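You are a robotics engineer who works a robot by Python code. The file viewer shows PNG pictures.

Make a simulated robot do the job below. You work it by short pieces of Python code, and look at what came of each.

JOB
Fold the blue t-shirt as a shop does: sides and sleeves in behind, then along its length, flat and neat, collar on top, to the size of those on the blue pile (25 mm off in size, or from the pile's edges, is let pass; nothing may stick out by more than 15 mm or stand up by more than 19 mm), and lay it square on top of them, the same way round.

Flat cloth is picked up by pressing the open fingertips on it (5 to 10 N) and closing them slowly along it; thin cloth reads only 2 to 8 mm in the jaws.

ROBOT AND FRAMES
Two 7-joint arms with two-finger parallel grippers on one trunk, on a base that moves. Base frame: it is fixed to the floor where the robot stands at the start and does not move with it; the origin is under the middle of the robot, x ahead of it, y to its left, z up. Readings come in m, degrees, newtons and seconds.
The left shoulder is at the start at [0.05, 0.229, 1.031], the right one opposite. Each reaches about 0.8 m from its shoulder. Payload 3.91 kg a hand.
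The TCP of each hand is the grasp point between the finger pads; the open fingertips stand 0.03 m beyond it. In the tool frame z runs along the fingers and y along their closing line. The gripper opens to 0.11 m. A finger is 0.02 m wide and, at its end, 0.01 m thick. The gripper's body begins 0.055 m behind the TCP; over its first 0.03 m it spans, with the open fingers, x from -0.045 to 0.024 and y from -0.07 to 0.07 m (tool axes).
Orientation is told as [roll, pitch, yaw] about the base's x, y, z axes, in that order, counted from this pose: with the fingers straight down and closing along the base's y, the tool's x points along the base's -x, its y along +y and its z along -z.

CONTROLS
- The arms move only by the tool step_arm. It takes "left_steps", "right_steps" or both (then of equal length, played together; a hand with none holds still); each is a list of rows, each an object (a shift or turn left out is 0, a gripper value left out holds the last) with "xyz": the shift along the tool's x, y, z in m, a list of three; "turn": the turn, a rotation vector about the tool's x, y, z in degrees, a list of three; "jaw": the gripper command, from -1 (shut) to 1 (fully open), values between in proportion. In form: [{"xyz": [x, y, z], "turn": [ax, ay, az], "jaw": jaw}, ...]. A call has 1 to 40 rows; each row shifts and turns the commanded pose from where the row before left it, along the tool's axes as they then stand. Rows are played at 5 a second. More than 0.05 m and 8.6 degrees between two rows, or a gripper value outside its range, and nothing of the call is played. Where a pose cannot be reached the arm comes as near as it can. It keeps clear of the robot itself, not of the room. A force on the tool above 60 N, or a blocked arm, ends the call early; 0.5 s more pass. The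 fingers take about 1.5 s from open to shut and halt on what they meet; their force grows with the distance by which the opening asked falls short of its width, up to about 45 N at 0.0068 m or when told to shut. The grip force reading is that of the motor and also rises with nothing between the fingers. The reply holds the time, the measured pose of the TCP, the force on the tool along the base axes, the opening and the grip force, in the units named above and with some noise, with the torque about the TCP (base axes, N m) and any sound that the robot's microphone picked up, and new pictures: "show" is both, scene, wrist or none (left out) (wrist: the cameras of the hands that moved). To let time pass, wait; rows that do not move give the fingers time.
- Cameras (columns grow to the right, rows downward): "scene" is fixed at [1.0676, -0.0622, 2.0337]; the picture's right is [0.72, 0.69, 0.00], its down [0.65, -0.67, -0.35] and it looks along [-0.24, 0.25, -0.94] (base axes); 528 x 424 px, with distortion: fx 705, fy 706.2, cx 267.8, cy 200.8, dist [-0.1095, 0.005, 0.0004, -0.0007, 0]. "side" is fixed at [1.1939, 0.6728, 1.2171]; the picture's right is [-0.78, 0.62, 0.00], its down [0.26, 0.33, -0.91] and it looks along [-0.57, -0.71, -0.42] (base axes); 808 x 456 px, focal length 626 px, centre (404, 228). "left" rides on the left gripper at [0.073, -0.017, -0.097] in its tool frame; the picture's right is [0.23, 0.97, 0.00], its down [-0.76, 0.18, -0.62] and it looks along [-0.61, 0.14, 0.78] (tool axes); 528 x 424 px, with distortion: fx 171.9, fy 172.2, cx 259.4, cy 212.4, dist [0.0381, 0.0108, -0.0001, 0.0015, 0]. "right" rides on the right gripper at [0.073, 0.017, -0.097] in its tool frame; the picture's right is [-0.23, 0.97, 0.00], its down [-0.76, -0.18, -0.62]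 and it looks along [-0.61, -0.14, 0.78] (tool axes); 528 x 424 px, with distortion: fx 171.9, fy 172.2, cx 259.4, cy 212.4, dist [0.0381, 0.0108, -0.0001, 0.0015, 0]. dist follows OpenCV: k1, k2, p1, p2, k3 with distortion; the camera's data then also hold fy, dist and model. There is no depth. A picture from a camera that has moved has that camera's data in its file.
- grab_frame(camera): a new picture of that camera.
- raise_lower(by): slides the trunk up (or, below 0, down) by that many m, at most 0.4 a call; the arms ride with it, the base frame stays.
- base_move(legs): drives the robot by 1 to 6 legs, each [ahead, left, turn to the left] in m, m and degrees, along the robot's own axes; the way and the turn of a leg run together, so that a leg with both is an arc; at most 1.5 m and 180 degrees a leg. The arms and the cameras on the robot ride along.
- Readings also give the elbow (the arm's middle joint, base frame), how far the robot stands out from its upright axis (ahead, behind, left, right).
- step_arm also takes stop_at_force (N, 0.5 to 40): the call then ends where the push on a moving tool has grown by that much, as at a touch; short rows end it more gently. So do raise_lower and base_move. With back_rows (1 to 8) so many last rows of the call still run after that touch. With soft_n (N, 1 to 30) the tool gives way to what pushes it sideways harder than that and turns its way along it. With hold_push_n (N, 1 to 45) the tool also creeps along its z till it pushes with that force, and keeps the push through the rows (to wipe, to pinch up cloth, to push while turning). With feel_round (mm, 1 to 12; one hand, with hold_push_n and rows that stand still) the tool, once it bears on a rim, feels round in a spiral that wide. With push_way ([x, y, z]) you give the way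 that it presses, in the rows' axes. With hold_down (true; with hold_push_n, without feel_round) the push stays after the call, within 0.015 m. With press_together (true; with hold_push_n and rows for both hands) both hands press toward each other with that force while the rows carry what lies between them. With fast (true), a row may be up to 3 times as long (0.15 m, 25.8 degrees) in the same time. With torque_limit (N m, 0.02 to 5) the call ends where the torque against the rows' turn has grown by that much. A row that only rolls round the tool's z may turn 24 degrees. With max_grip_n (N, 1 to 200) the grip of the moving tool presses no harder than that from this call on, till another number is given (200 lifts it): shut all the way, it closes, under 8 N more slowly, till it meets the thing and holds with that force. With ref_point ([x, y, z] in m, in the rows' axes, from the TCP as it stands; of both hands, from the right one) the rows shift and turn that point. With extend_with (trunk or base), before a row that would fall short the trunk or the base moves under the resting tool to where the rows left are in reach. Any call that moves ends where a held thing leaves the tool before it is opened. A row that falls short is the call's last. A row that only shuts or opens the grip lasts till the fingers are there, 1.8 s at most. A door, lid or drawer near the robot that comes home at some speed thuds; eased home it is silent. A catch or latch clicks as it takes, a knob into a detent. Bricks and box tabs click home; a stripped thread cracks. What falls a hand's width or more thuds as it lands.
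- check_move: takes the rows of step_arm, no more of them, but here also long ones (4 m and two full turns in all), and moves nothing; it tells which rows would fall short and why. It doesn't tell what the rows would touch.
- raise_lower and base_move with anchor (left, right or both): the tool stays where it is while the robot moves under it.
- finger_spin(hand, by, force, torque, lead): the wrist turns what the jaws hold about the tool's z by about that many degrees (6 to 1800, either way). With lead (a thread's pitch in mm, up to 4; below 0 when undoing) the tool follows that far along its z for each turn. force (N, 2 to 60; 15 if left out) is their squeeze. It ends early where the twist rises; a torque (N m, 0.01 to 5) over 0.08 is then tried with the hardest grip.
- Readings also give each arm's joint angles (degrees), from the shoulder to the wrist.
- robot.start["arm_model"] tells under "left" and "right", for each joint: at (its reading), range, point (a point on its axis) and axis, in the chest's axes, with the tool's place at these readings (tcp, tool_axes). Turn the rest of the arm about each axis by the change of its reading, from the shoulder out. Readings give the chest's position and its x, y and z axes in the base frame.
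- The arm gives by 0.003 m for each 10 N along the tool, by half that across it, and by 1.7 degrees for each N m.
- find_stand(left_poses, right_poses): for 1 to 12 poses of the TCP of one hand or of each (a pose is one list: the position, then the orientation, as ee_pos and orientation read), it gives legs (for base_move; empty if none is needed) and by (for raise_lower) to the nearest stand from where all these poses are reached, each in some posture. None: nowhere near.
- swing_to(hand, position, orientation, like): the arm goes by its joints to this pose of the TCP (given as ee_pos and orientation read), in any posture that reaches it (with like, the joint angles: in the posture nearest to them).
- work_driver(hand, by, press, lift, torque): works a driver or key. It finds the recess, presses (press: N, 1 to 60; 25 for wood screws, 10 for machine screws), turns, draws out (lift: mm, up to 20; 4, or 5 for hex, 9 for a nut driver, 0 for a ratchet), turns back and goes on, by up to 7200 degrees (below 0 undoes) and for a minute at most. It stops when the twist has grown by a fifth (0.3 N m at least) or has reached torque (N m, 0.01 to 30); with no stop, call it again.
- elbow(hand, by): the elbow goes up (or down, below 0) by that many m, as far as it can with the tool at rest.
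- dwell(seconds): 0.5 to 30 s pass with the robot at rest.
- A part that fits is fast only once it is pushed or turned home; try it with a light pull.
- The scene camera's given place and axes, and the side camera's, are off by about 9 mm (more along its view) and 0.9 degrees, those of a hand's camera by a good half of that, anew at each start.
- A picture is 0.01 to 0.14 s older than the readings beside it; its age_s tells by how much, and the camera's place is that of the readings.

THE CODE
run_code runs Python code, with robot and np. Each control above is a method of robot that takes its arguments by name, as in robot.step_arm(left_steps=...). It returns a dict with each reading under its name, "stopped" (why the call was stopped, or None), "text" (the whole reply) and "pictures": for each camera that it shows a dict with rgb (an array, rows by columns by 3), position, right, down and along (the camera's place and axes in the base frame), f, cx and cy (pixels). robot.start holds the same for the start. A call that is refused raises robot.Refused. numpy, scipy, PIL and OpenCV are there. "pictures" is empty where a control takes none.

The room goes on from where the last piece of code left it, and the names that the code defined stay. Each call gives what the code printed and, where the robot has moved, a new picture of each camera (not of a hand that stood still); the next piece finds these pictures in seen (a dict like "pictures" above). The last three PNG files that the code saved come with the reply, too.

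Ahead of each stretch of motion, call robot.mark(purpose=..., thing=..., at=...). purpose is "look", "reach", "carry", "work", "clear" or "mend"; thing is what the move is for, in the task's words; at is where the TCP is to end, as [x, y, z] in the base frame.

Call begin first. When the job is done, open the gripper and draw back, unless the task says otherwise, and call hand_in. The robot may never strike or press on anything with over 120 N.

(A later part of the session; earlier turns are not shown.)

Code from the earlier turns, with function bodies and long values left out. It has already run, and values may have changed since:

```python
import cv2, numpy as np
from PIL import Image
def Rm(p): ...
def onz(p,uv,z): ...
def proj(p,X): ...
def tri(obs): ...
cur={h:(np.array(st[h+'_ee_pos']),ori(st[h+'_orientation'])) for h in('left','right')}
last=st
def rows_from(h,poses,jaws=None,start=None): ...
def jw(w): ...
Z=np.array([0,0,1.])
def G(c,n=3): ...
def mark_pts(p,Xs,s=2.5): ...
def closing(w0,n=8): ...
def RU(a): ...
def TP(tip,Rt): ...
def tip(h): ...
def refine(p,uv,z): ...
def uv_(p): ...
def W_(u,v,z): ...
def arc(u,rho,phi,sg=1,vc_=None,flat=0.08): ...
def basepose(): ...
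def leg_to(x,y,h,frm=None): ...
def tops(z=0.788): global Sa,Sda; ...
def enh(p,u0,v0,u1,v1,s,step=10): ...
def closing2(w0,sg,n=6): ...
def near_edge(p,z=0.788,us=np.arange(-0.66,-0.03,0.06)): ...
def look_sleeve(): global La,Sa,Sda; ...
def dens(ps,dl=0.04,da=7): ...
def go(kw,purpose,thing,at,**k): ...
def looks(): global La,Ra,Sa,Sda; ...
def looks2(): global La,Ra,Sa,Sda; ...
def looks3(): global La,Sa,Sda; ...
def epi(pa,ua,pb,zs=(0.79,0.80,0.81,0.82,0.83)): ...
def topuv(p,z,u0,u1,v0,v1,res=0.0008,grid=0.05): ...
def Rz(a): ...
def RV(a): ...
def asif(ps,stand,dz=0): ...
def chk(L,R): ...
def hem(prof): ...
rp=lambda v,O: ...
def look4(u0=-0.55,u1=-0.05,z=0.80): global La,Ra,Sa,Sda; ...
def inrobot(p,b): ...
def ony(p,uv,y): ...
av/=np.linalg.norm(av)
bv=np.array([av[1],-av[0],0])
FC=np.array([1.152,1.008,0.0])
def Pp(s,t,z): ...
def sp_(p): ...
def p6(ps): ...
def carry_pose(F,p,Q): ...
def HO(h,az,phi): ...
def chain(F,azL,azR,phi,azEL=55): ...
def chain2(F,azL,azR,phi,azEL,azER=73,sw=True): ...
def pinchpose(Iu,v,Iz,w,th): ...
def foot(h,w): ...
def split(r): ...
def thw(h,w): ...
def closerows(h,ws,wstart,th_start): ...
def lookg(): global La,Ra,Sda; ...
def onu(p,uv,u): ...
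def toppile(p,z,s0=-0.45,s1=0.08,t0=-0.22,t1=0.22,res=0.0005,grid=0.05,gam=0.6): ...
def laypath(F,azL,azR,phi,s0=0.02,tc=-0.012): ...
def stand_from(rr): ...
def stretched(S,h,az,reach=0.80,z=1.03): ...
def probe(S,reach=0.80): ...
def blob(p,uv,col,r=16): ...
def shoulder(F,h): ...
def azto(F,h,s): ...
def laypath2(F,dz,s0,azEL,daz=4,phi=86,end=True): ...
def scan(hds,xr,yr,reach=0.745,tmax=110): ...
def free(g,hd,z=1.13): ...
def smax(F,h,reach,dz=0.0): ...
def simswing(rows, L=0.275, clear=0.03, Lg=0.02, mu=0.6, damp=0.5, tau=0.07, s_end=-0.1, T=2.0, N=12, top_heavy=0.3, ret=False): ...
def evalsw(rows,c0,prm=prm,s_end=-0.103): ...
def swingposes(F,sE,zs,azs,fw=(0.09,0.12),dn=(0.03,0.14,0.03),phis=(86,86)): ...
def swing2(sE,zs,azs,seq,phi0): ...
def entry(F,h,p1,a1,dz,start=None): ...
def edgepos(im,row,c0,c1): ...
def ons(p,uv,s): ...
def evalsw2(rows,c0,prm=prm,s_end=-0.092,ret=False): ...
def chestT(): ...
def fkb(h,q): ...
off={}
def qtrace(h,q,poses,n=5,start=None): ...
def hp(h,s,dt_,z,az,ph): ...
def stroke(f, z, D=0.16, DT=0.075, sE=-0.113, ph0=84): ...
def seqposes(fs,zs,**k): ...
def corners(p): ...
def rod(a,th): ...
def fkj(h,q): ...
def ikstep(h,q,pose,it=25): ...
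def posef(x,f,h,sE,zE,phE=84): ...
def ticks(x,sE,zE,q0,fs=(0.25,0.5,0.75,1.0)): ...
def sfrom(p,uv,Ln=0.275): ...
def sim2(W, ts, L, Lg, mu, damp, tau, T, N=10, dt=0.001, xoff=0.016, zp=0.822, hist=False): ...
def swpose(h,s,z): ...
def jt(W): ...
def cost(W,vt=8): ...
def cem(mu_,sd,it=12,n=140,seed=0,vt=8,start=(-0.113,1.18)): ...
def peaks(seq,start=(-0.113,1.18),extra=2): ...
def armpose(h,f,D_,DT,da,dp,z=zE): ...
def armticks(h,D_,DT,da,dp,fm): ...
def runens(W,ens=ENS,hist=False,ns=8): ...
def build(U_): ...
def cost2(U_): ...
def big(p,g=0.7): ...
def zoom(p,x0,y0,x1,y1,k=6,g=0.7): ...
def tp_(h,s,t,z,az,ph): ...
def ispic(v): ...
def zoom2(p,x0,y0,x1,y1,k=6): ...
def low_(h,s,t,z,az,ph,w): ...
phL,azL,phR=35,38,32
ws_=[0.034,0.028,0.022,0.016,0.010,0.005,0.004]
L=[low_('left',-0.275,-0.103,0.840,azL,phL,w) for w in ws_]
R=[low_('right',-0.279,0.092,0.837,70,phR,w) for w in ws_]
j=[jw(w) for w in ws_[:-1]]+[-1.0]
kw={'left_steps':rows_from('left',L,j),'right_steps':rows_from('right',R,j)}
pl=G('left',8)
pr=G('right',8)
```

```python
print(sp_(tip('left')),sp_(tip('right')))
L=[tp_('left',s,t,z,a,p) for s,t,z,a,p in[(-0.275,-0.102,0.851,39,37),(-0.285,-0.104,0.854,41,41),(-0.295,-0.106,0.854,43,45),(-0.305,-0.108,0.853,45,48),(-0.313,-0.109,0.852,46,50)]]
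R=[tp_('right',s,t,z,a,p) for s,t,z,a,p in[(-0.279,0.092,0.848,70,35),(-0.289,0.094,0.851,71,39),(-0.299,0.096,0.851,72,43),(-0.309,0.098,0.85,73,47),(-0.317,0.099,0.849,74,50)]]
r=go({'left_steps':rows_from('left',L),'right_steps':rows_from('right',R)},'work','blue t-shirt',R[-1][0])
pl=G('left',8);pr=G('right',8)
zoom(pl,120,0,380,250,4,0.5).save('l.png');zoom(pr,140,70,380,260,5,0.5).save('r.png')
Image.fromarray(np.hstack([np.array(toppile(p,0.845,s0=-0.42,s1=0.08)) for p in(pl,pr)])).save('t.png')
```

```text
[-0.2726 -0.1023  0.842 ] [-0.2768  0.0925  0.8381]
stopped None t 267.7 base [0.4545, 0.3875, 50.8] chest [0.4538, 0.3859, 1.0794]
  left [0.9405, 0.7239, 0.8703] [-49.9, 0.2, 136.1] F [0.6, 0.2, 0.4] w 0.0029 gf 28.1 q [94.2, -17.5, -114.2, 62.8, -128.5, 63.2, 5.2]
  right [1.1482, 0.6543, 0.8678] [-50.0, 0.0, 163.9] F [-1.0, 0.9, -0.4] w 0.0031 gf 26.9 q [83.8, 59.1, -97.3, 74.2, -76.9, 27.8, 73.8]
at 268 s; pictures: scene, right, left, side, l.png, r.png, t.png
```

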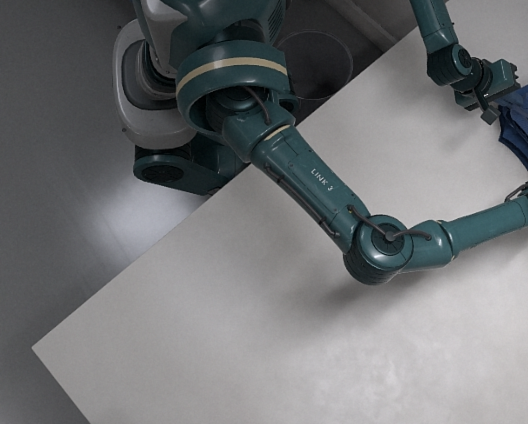

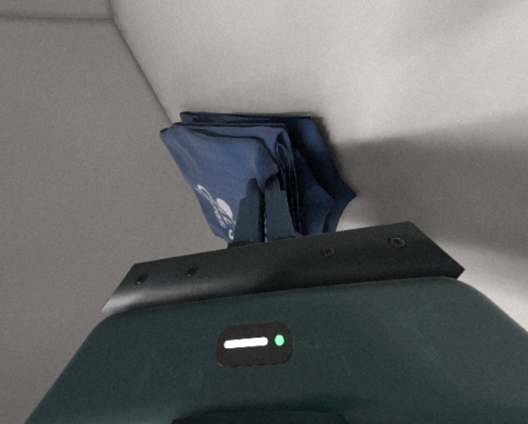

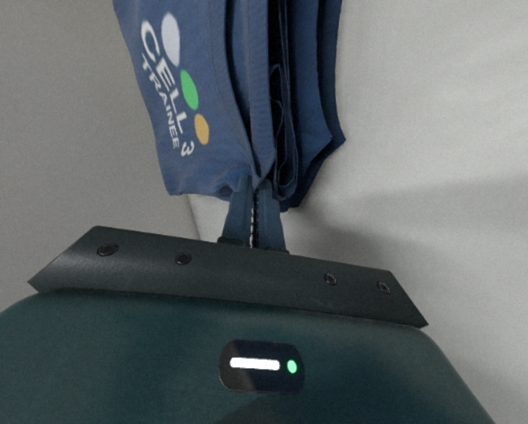

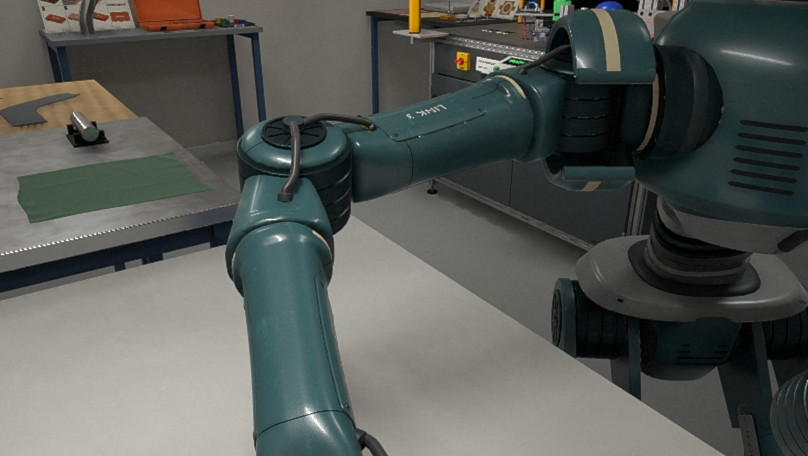

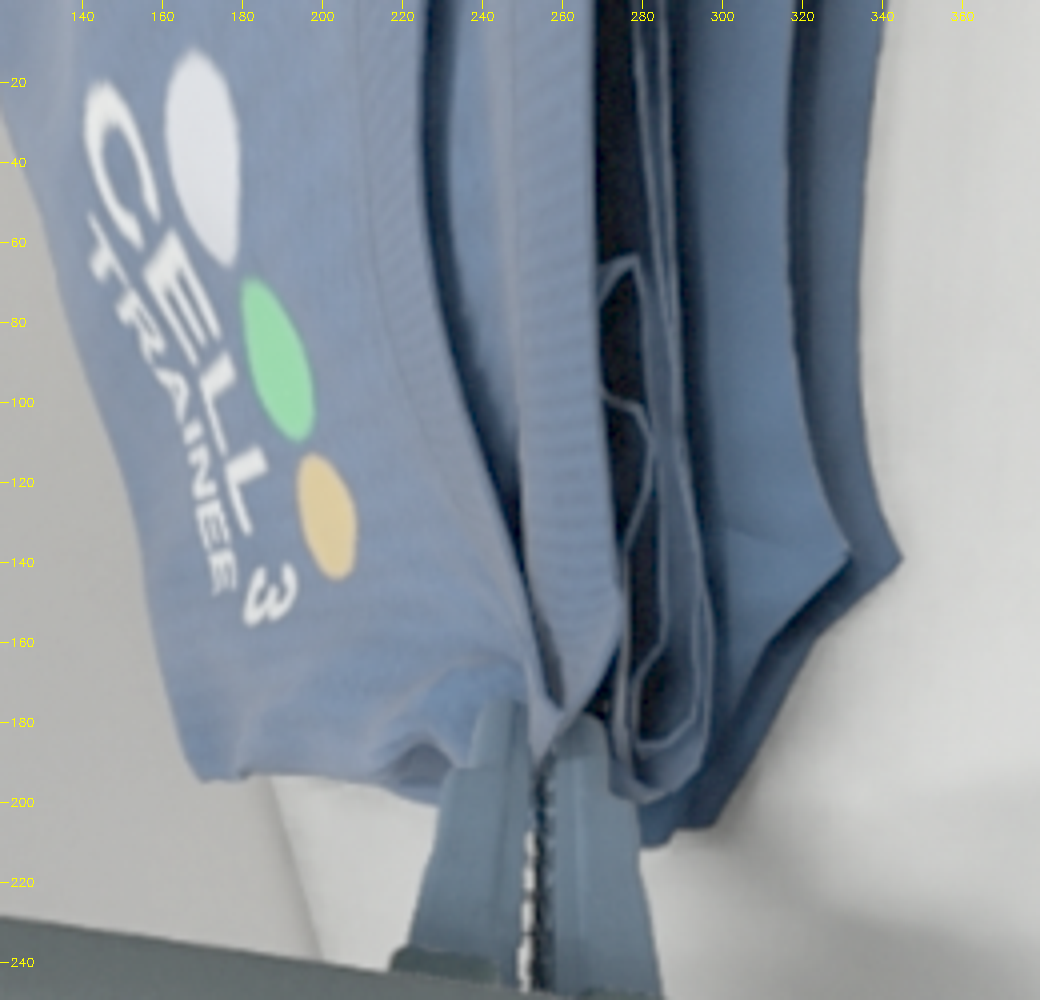

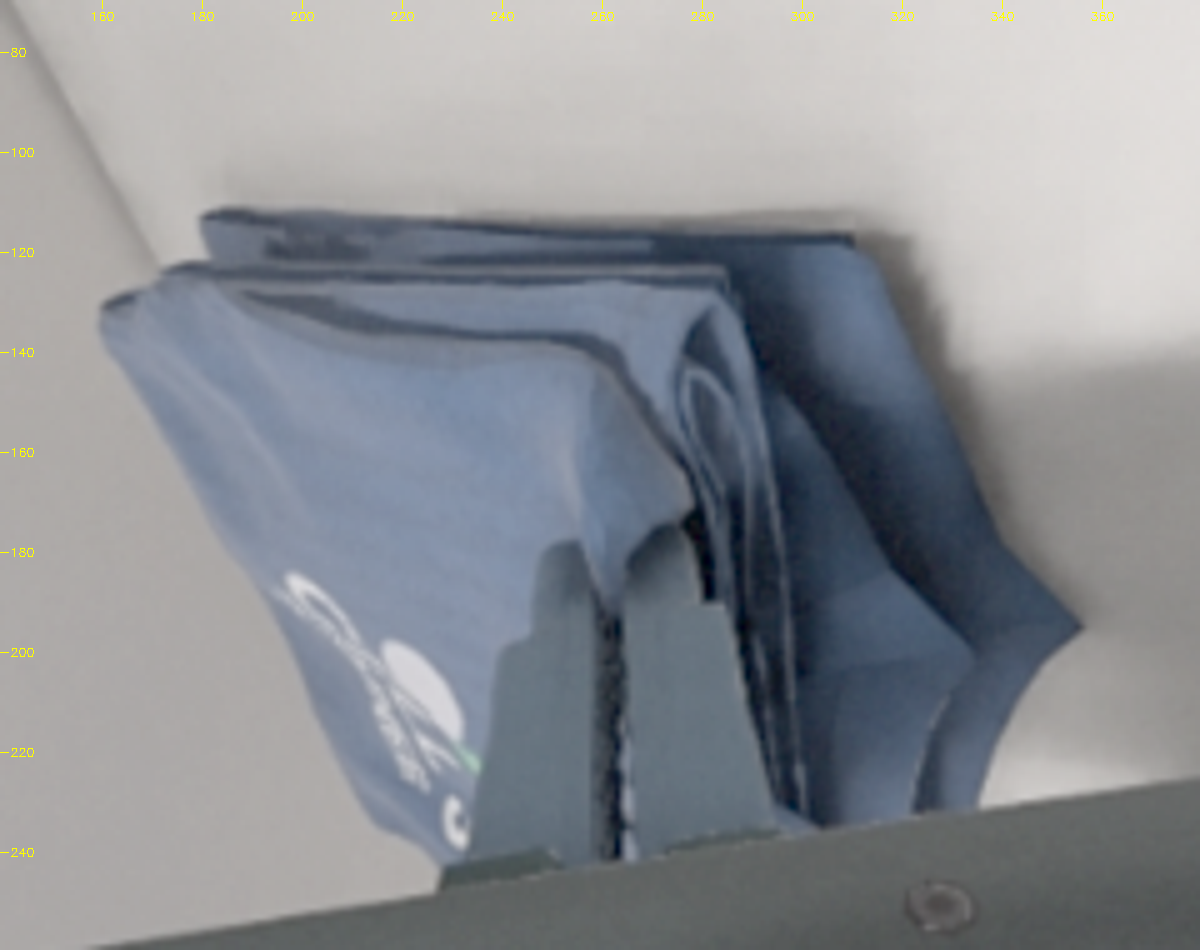

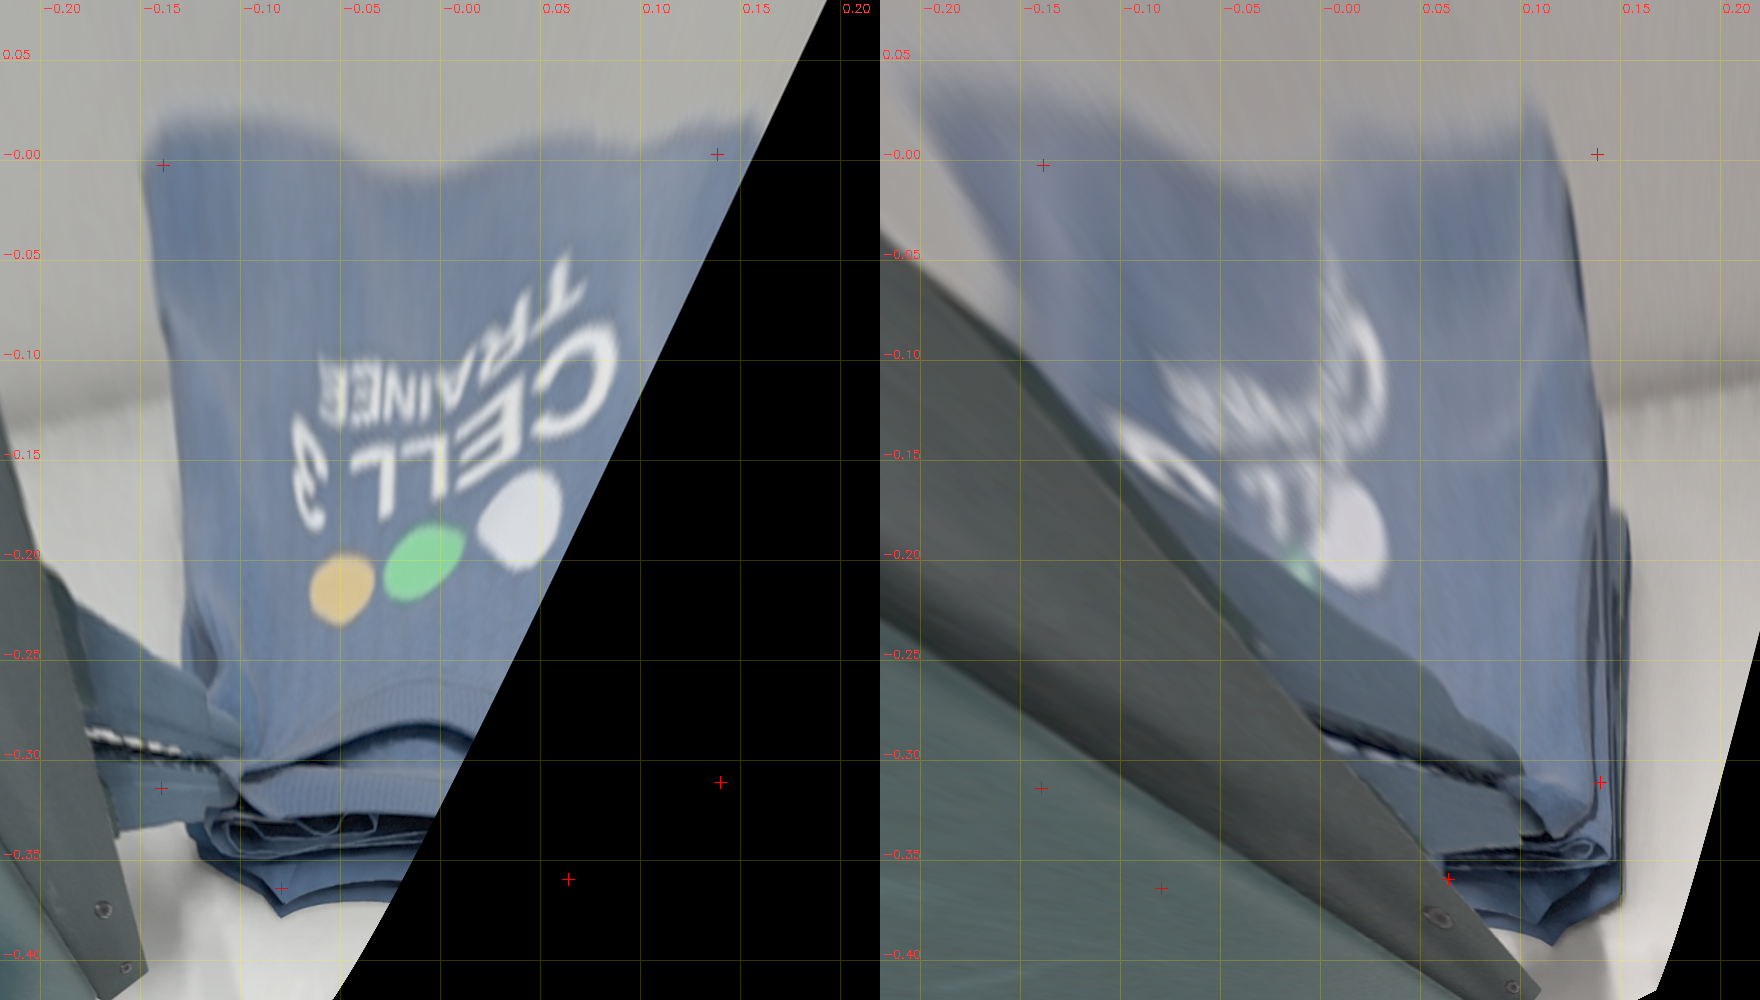

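```python
zoom(pl,95,0,235,215,6,0.5).save('l.png');zoom(pr,150,105,250,255,8,0.5).save('r.png')
for nm,a,b_ in[('C top',(144.5,20),(198,184.5)),('blob top',(168,12.5),(218,198)),('green tip',(182,69),(232,219)),('3 top',(189,141),(230,229.5)),('3 end',(182,155.5),(231,238.5)),('near corner',(168,193),(215,235)),('E end',(175,148),(223,227))]:
    X,e=tri([(pl,a),(pr,b_)]);print(nm,sp_(X),e)
for z in(0.84,0.85,0.86): print(z,'near',sp_(onz(pl,(169,194),z)),'mid',sp_(onz(pl,(151,120),z)),'far',sp_(onz(pr,(160,135),z)),'hem',sp_(onz(pl,(294,193),z-0.02)),sp_(onz(pr,(283,128),z-0.02)))
```

```text
C top [-0.1616  0.0586  0.8603] [0.0, 0.0]
blob top [-0.2071  0.0461  0.8532] [0.0004, 0.0004]
green tip [-0.2126  0.0043  0.8507] [0.002, 0.002]
3 top [-0.1627 -0.0564  0.8431] [0.0016, 0.0016]
3 end [-0.1646 -0.075   0.8535] [0.002, 0.002]
near corner [-0.0507 -0.138   0.8577] [0.0003, 0.0003]
E end [-0.1334 -0.0631  0.8503] [0.0022, 0.0022]
0.84 near [ 0.021 -0.151  0.84 ] mid [ 0.01   -0.0006  0.84  ] far [0.0352 0.111  0.84  ] hem [-0.3265 -0.1177  0.82  ] [-0.3228  0.1357  0.82  ]
0.85 near [-0.0219 -0.1446  0.85  ] mid [-0.0318 -0.0087  0.85  ] far [-0.0234  0.1188  0.85  ] hem [-0.3343 -0.1149  0.83  ] [-0.3331  0.1395  0.83  ]
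0.86 near [-0.0647 -0.1381  0.86  ] mid [-0.0736 -0.0167  0.86  ] far [-0.0819  0.1266  0.86  ] hem [-0.342  -0.1122  0.84  ] [-0.3435  0.1432  0.84  ]
at 268 s; pictures: l.png, r.png
```

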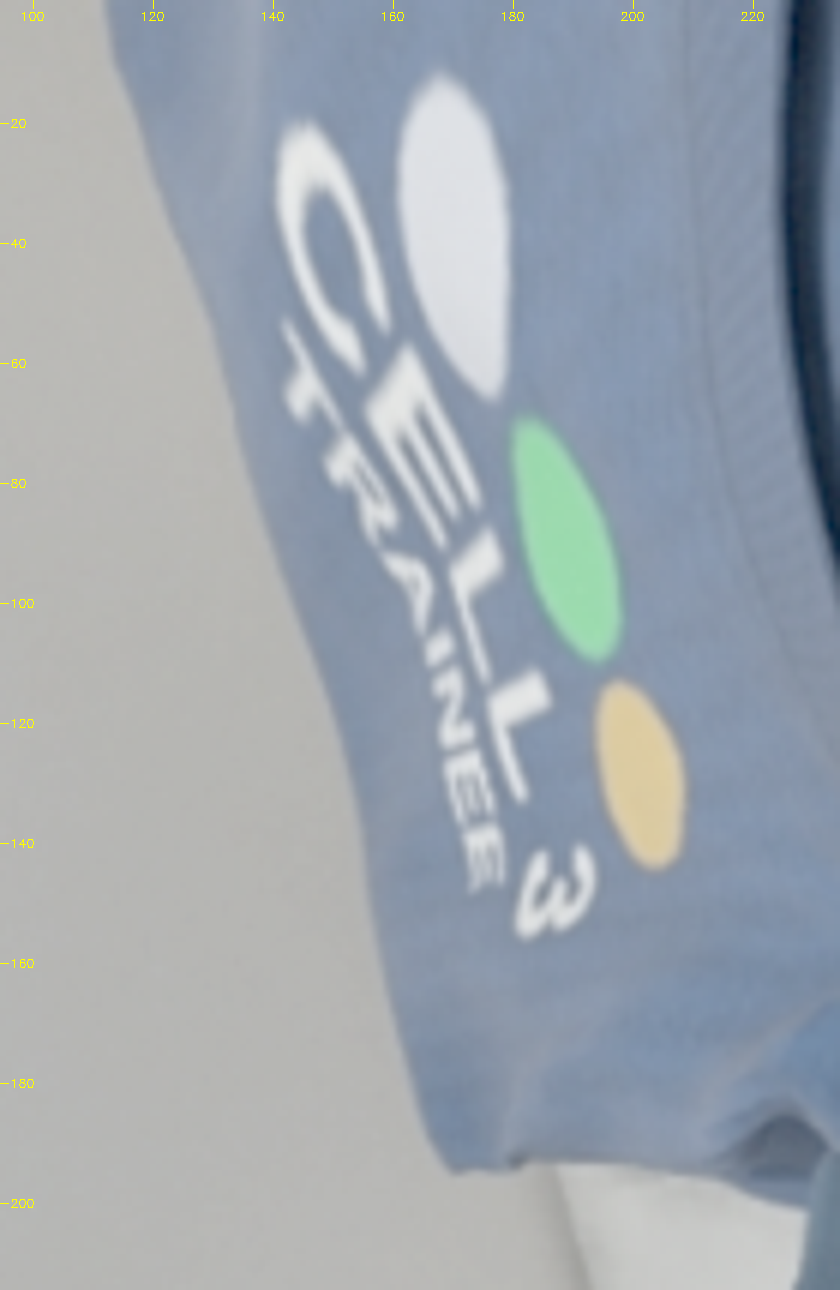

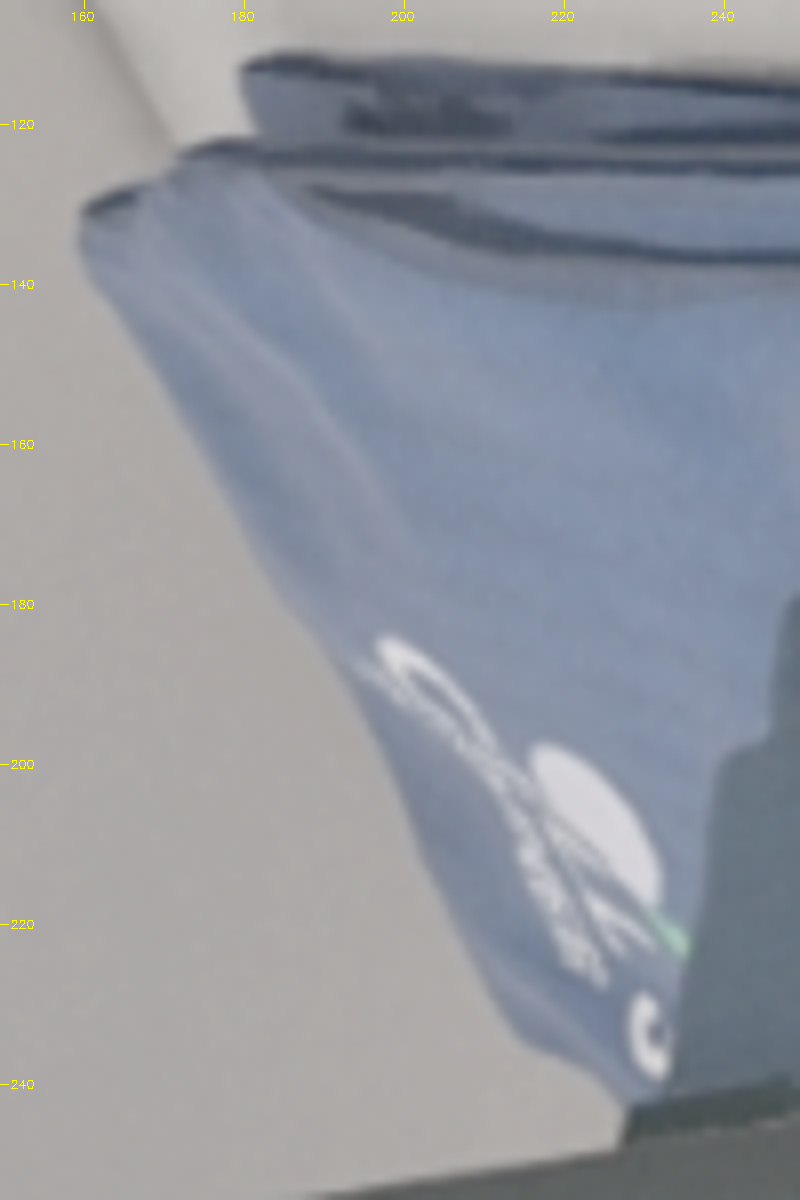

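```python
L=[tp_('left',-0.313,-0.110,0.846,46,50)];R=[tp_('right',-0.316,0.101,0.843,74,50)]
kw={'left_steps':rows_from('left',L),'right_steps':rows_from('right',R)}
for h in kw: kw[h].append({'jaw':float(jw(0.02))})
L2=[tp_('left',s,t,z,a,p) for s,t,z,a,p in[(-0.324,-0.112,0.844,46,50),(-0.335,-0.114,0.843,46,50),(-0.346,-0.116,0.848,46,50),(-0.356,-0.119,0.868,45,49),(-0.35,-0.124,0.905,44,47),(-0.325,-0.13,0.94,43,45),(-0.295,-0.135,0.965,42,44)]]
R2=[tp_('right',s,t,z,a,p) for s,t,z,a,p in[(-0.327,0.103,0.841,74,50),(-0.338,0.105,0.84,74,50),(-0.349,0.106,0.845,74,50),(-0.359,0.106,0.866,74,49),(-0.352,0.098,0.905,73,47),(-0.327,0.086,0.94,73,45),(-0.297,0.075,0.965,73,44)]]
kw['left_steps']+=rows_from('left',L2,start=L[-1]);kw['right_steps']+=rows_from('right',R2,start=R[-1])
r=go(kw,'clear','blue t-shirt',R2[-1][0])
pl=G('left',10);pr=G('right',10);sc=G('scene',4)
zoom2(pl,160,0,420,200,5).save('l.png');zoom2(pr,190,30,460,240,4).save('r.png')
Image.fromarray(np.hstack([np.array(toppile(p,0.845,s0=-0.42,s1=0.08)) for p in(pl,pr)])).save('t.png')
```

```text
stopped None t 270.3 base [0.4545, 0.3874, 50.8] chest [0.4539, 0.3855, 1.0799]
  left [0.9227, 0.7496, 0.987] [-44.3, -0.1, 131.8] F [0.1, -0.3, 0.1] w 0.0199 gf 0.0 q [105.4, -7.9, -102.6, 68.7, -113.5, 66.9, -13.5]
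  right [1.1311, 0.681, 0.987] [-44.2, -0.2, 163.0] F [-0.2, 0.0, -0.9] w 0.0202 gf 0.1 q [99.7, 54.4, -97.3, 73.9, -81.9, 48.0, 86.2]
at 270 s; pictures: scene, right, left, side, l.png, r.png, t.png
```

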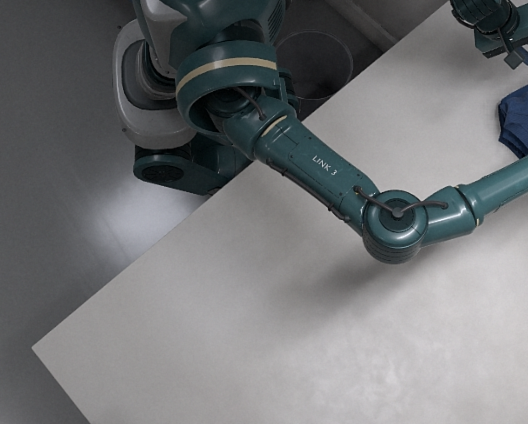

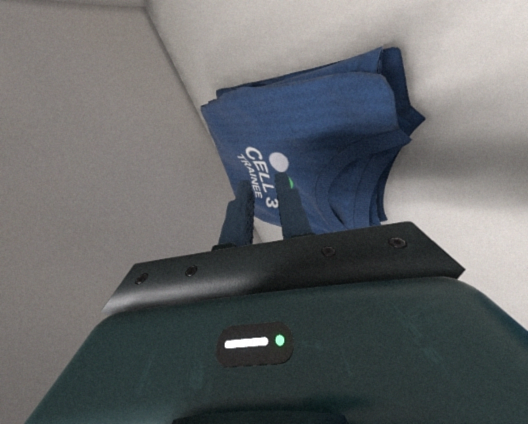

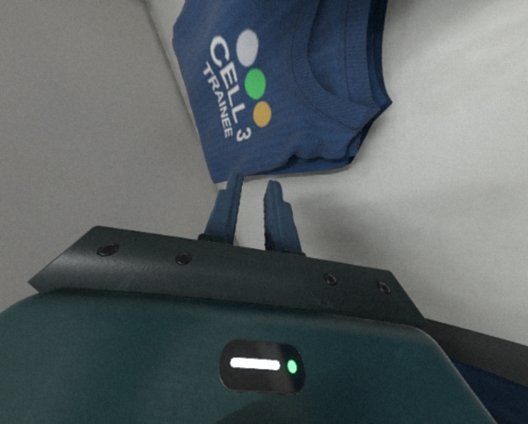

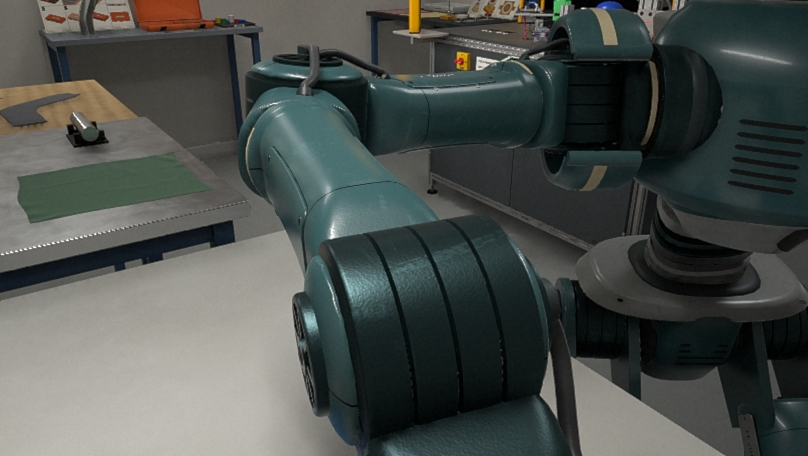

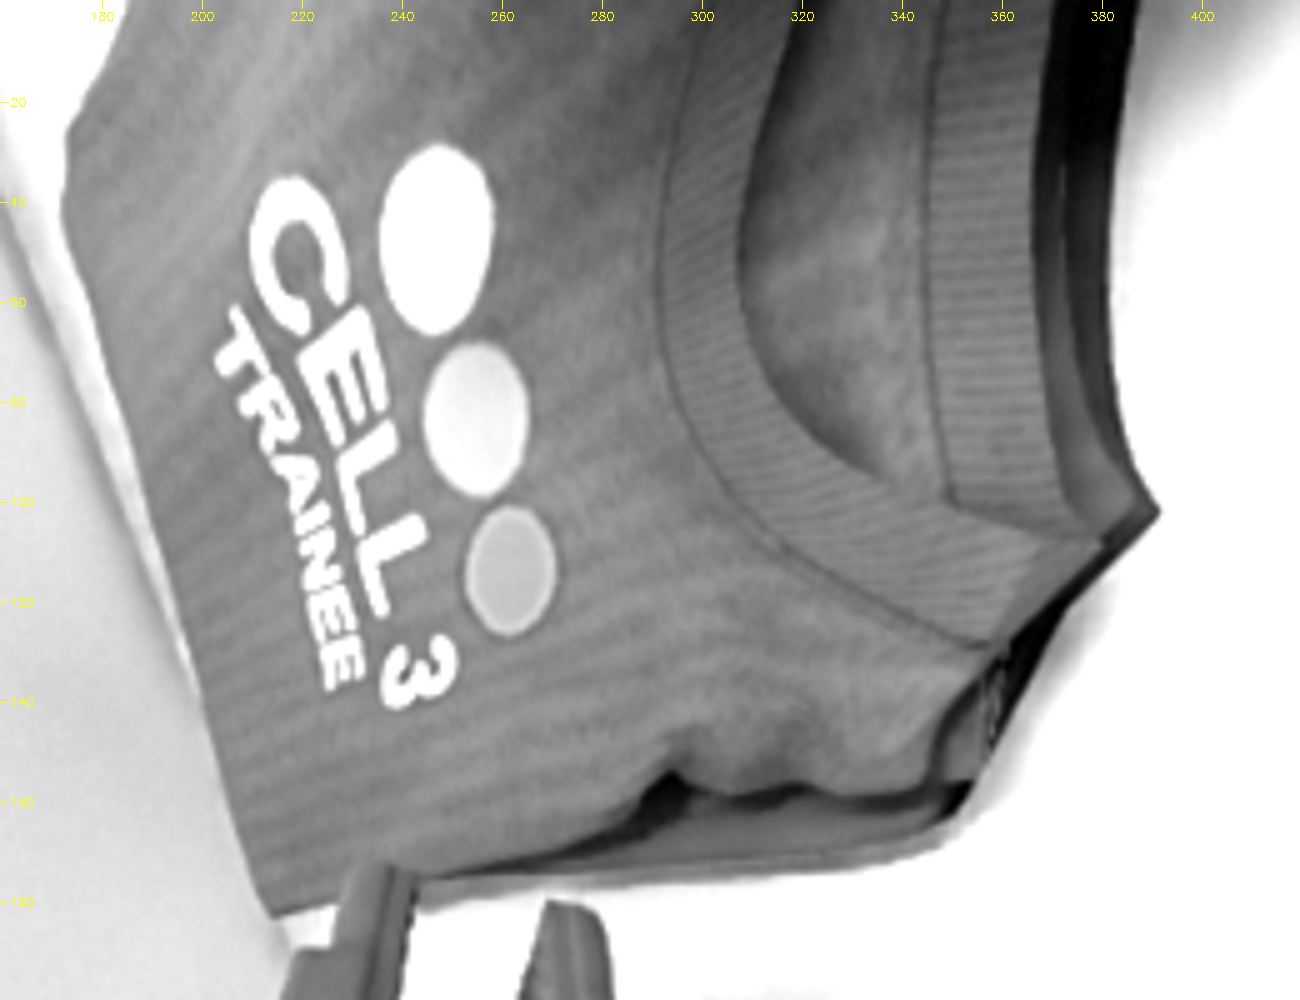

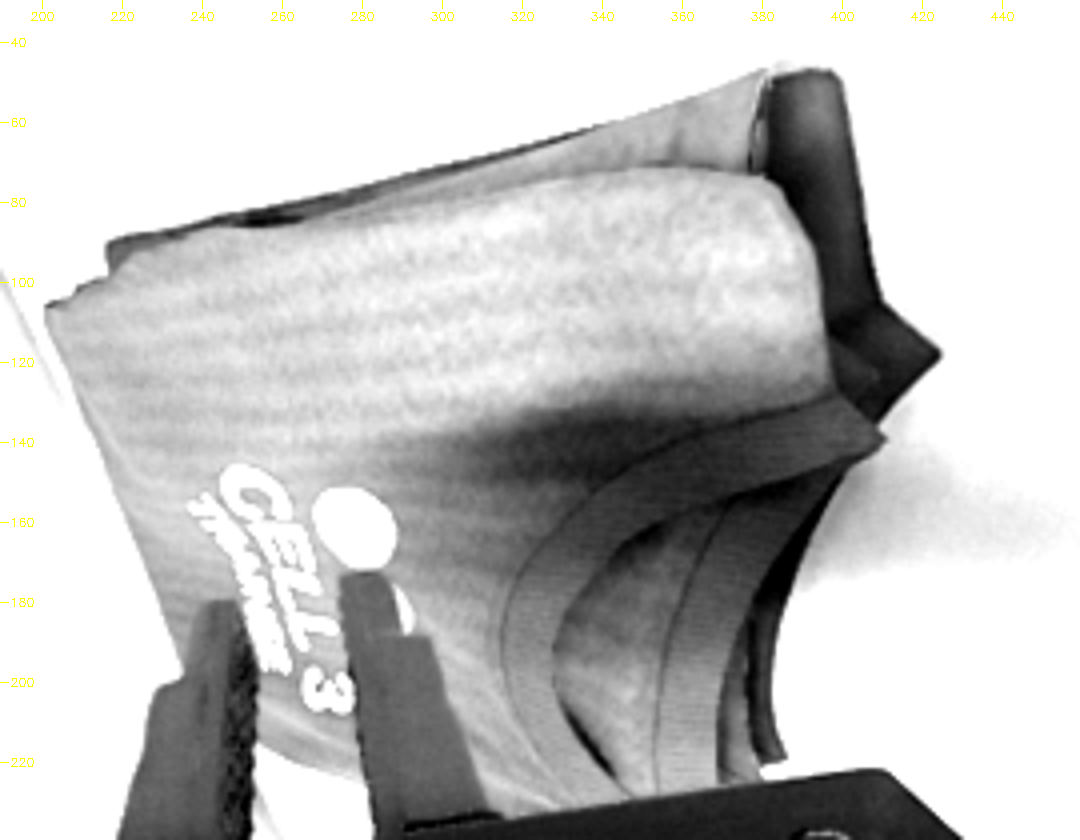

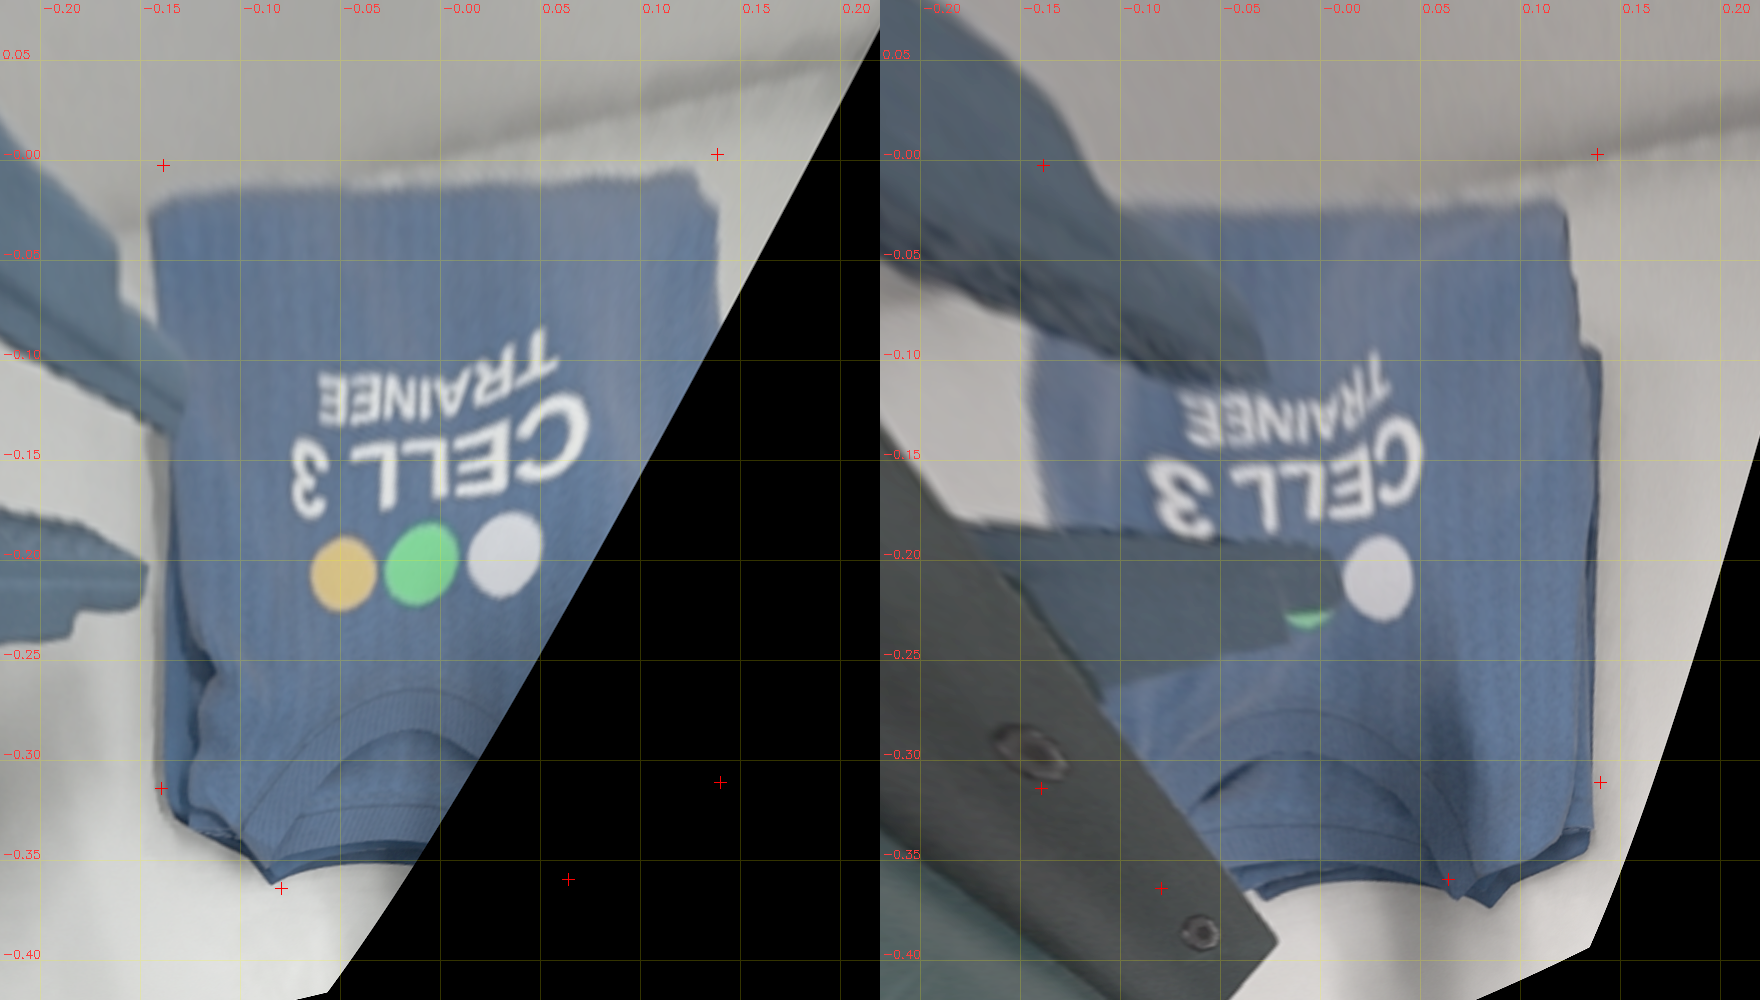

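```python
plT,prT=pl,pr
tgt=tp_('left',-0.085,-0.208,0.872,12,76)
kw=dens({'left':[tp_('left',-0.2,-0.19,0.93,26,60),tgt]})
r=go(kw,'look','blue t-shirt',tgt[0])
pl=G('left',12)
big(pl).save('r.png');print(sp_(pl['position']))
print(proj(pl,Pp(0,-0.14,0.82)),proj(pl,Pp(-0.32,-0.14,0.82)))
```

```text
stopped None t 272.5 base [0.4545, 0.3875, 50.8] chest [0.4537, 0.3858, 1.0798]
  left [0.8976, 0.9816, 0.8785] [-75.8, 0.1, 102.1] F [0.1, -0.3, 0.4] w 0.0199 gf 0.1 q [78.0, 14.3, -99.5, 46.4, -153.8, -6.2, -27.7]
  right [1.1308, 0.6814, 0.9873] [-44.2, -0.2, 163.0] F [-0.1, 0.2, -0.3] w 0.0202 gf 0.0 q [99.7, 54.4, -97.3, 73.9, -81.9, 48.1, 86.1]
[-0.205  -0.2785  0.9165]
[[267.96712531 175.854357  ]] [[-10000. -10000.]]
at 272 s; pictures: scene, left, side, r.png
```

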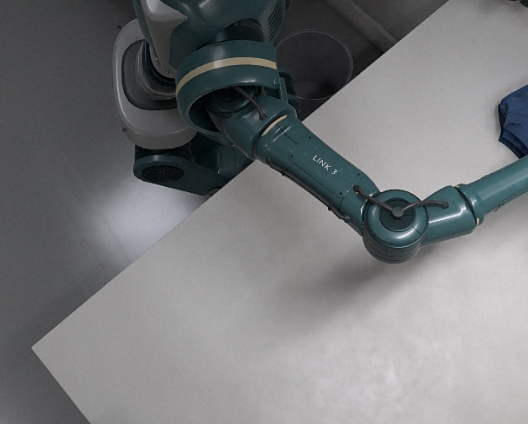

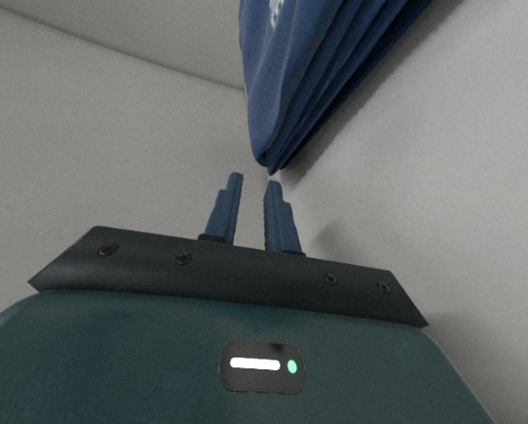

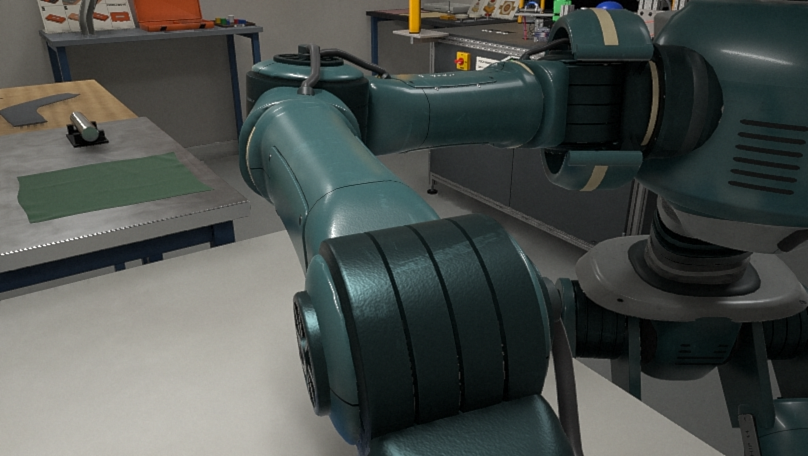

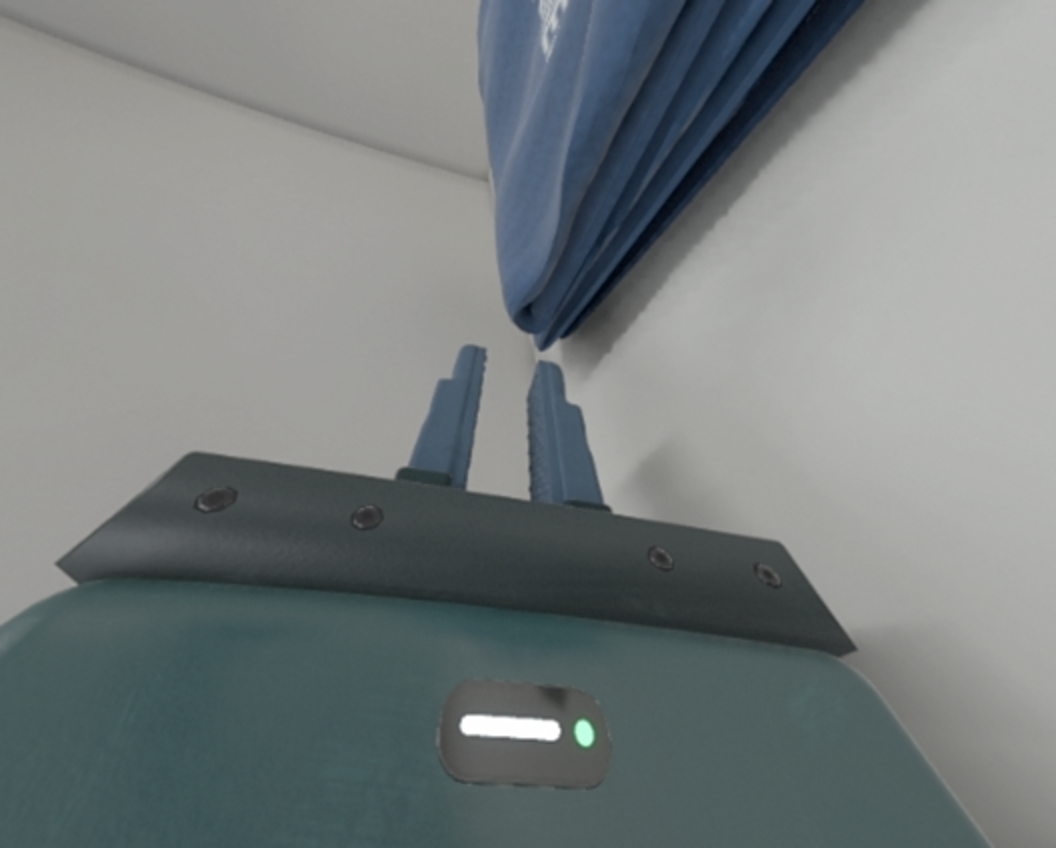

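```python
plU=G('left',24)
def sideview(p,t,s0=-0.25,s1=0.04,z0=0.77,z1=0.885,res=0.00018,gam=0.5):
    ss=np.arange(s0,s1,res);zs=np.arange(z1,z0,-res);Z_,S_=np.meshgrid(zs,ss,indexing='ij')
    P=FC[None,:]+S_.ravel()[:,None]*av+t*bv+Z*Z_.ravel()[:,None]
    q=proj(p,P).astype(np.float32).reshape(S_.shape+(2,))
    im=cv2.remap(np.ascontiguousarray(p['rgb']),q[...,0],q[...,1],cv2.INTER_CUBIC);im=(np.clip(im/150.,0,1)**gam*255).astype(np.uint8)
    ov=im.copy()
    for s in np.arange(np.ceil(s0/0.02)*0.02,s1,0.02):
        c=int((s-s0)/res);cv2.line(ov,(c,0),(c,im.shape[0]),(255,255,0),1);cv2.putText(im,'%.2f'%s,(c+2,12),0,0.45,(255,0,0),1);cv2.putText(ov,'%.2f'%s,(c+2,12),0,0.45,(255,0,0),1)
    for z in np.arange(np.ceil(z0/0.02)*0.02,z1,0.02):
        r_=int((z1-z)/res);cv2.line(ov,(0,r_),(im.shape[1],r_),(255,255,0),1);cv2.putText(im,'%.2f'%z,(2,r_-2),0,0.45,(255,0,0),1);cv2.putText(ov,'%.2f'%z,(2,r_-2),0,0.45,(255,0,0),1)
    return Image.fromarray(cv2.addWeighted(im,0.75,ov,0.25,0))
sideview(plU,-0.14).save('t.png');zoom(plU,230,60,370,190,8,0.45).save('l.png')
X,e=tri([(plU,(259,163)),(plT,(214,183))]);print(sp_(X),e)
```

```text
[-0.0328 -0.1449  0.8469] [0.0012, 0.0012]
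at 272 s; pictures: t.png, l.png
```

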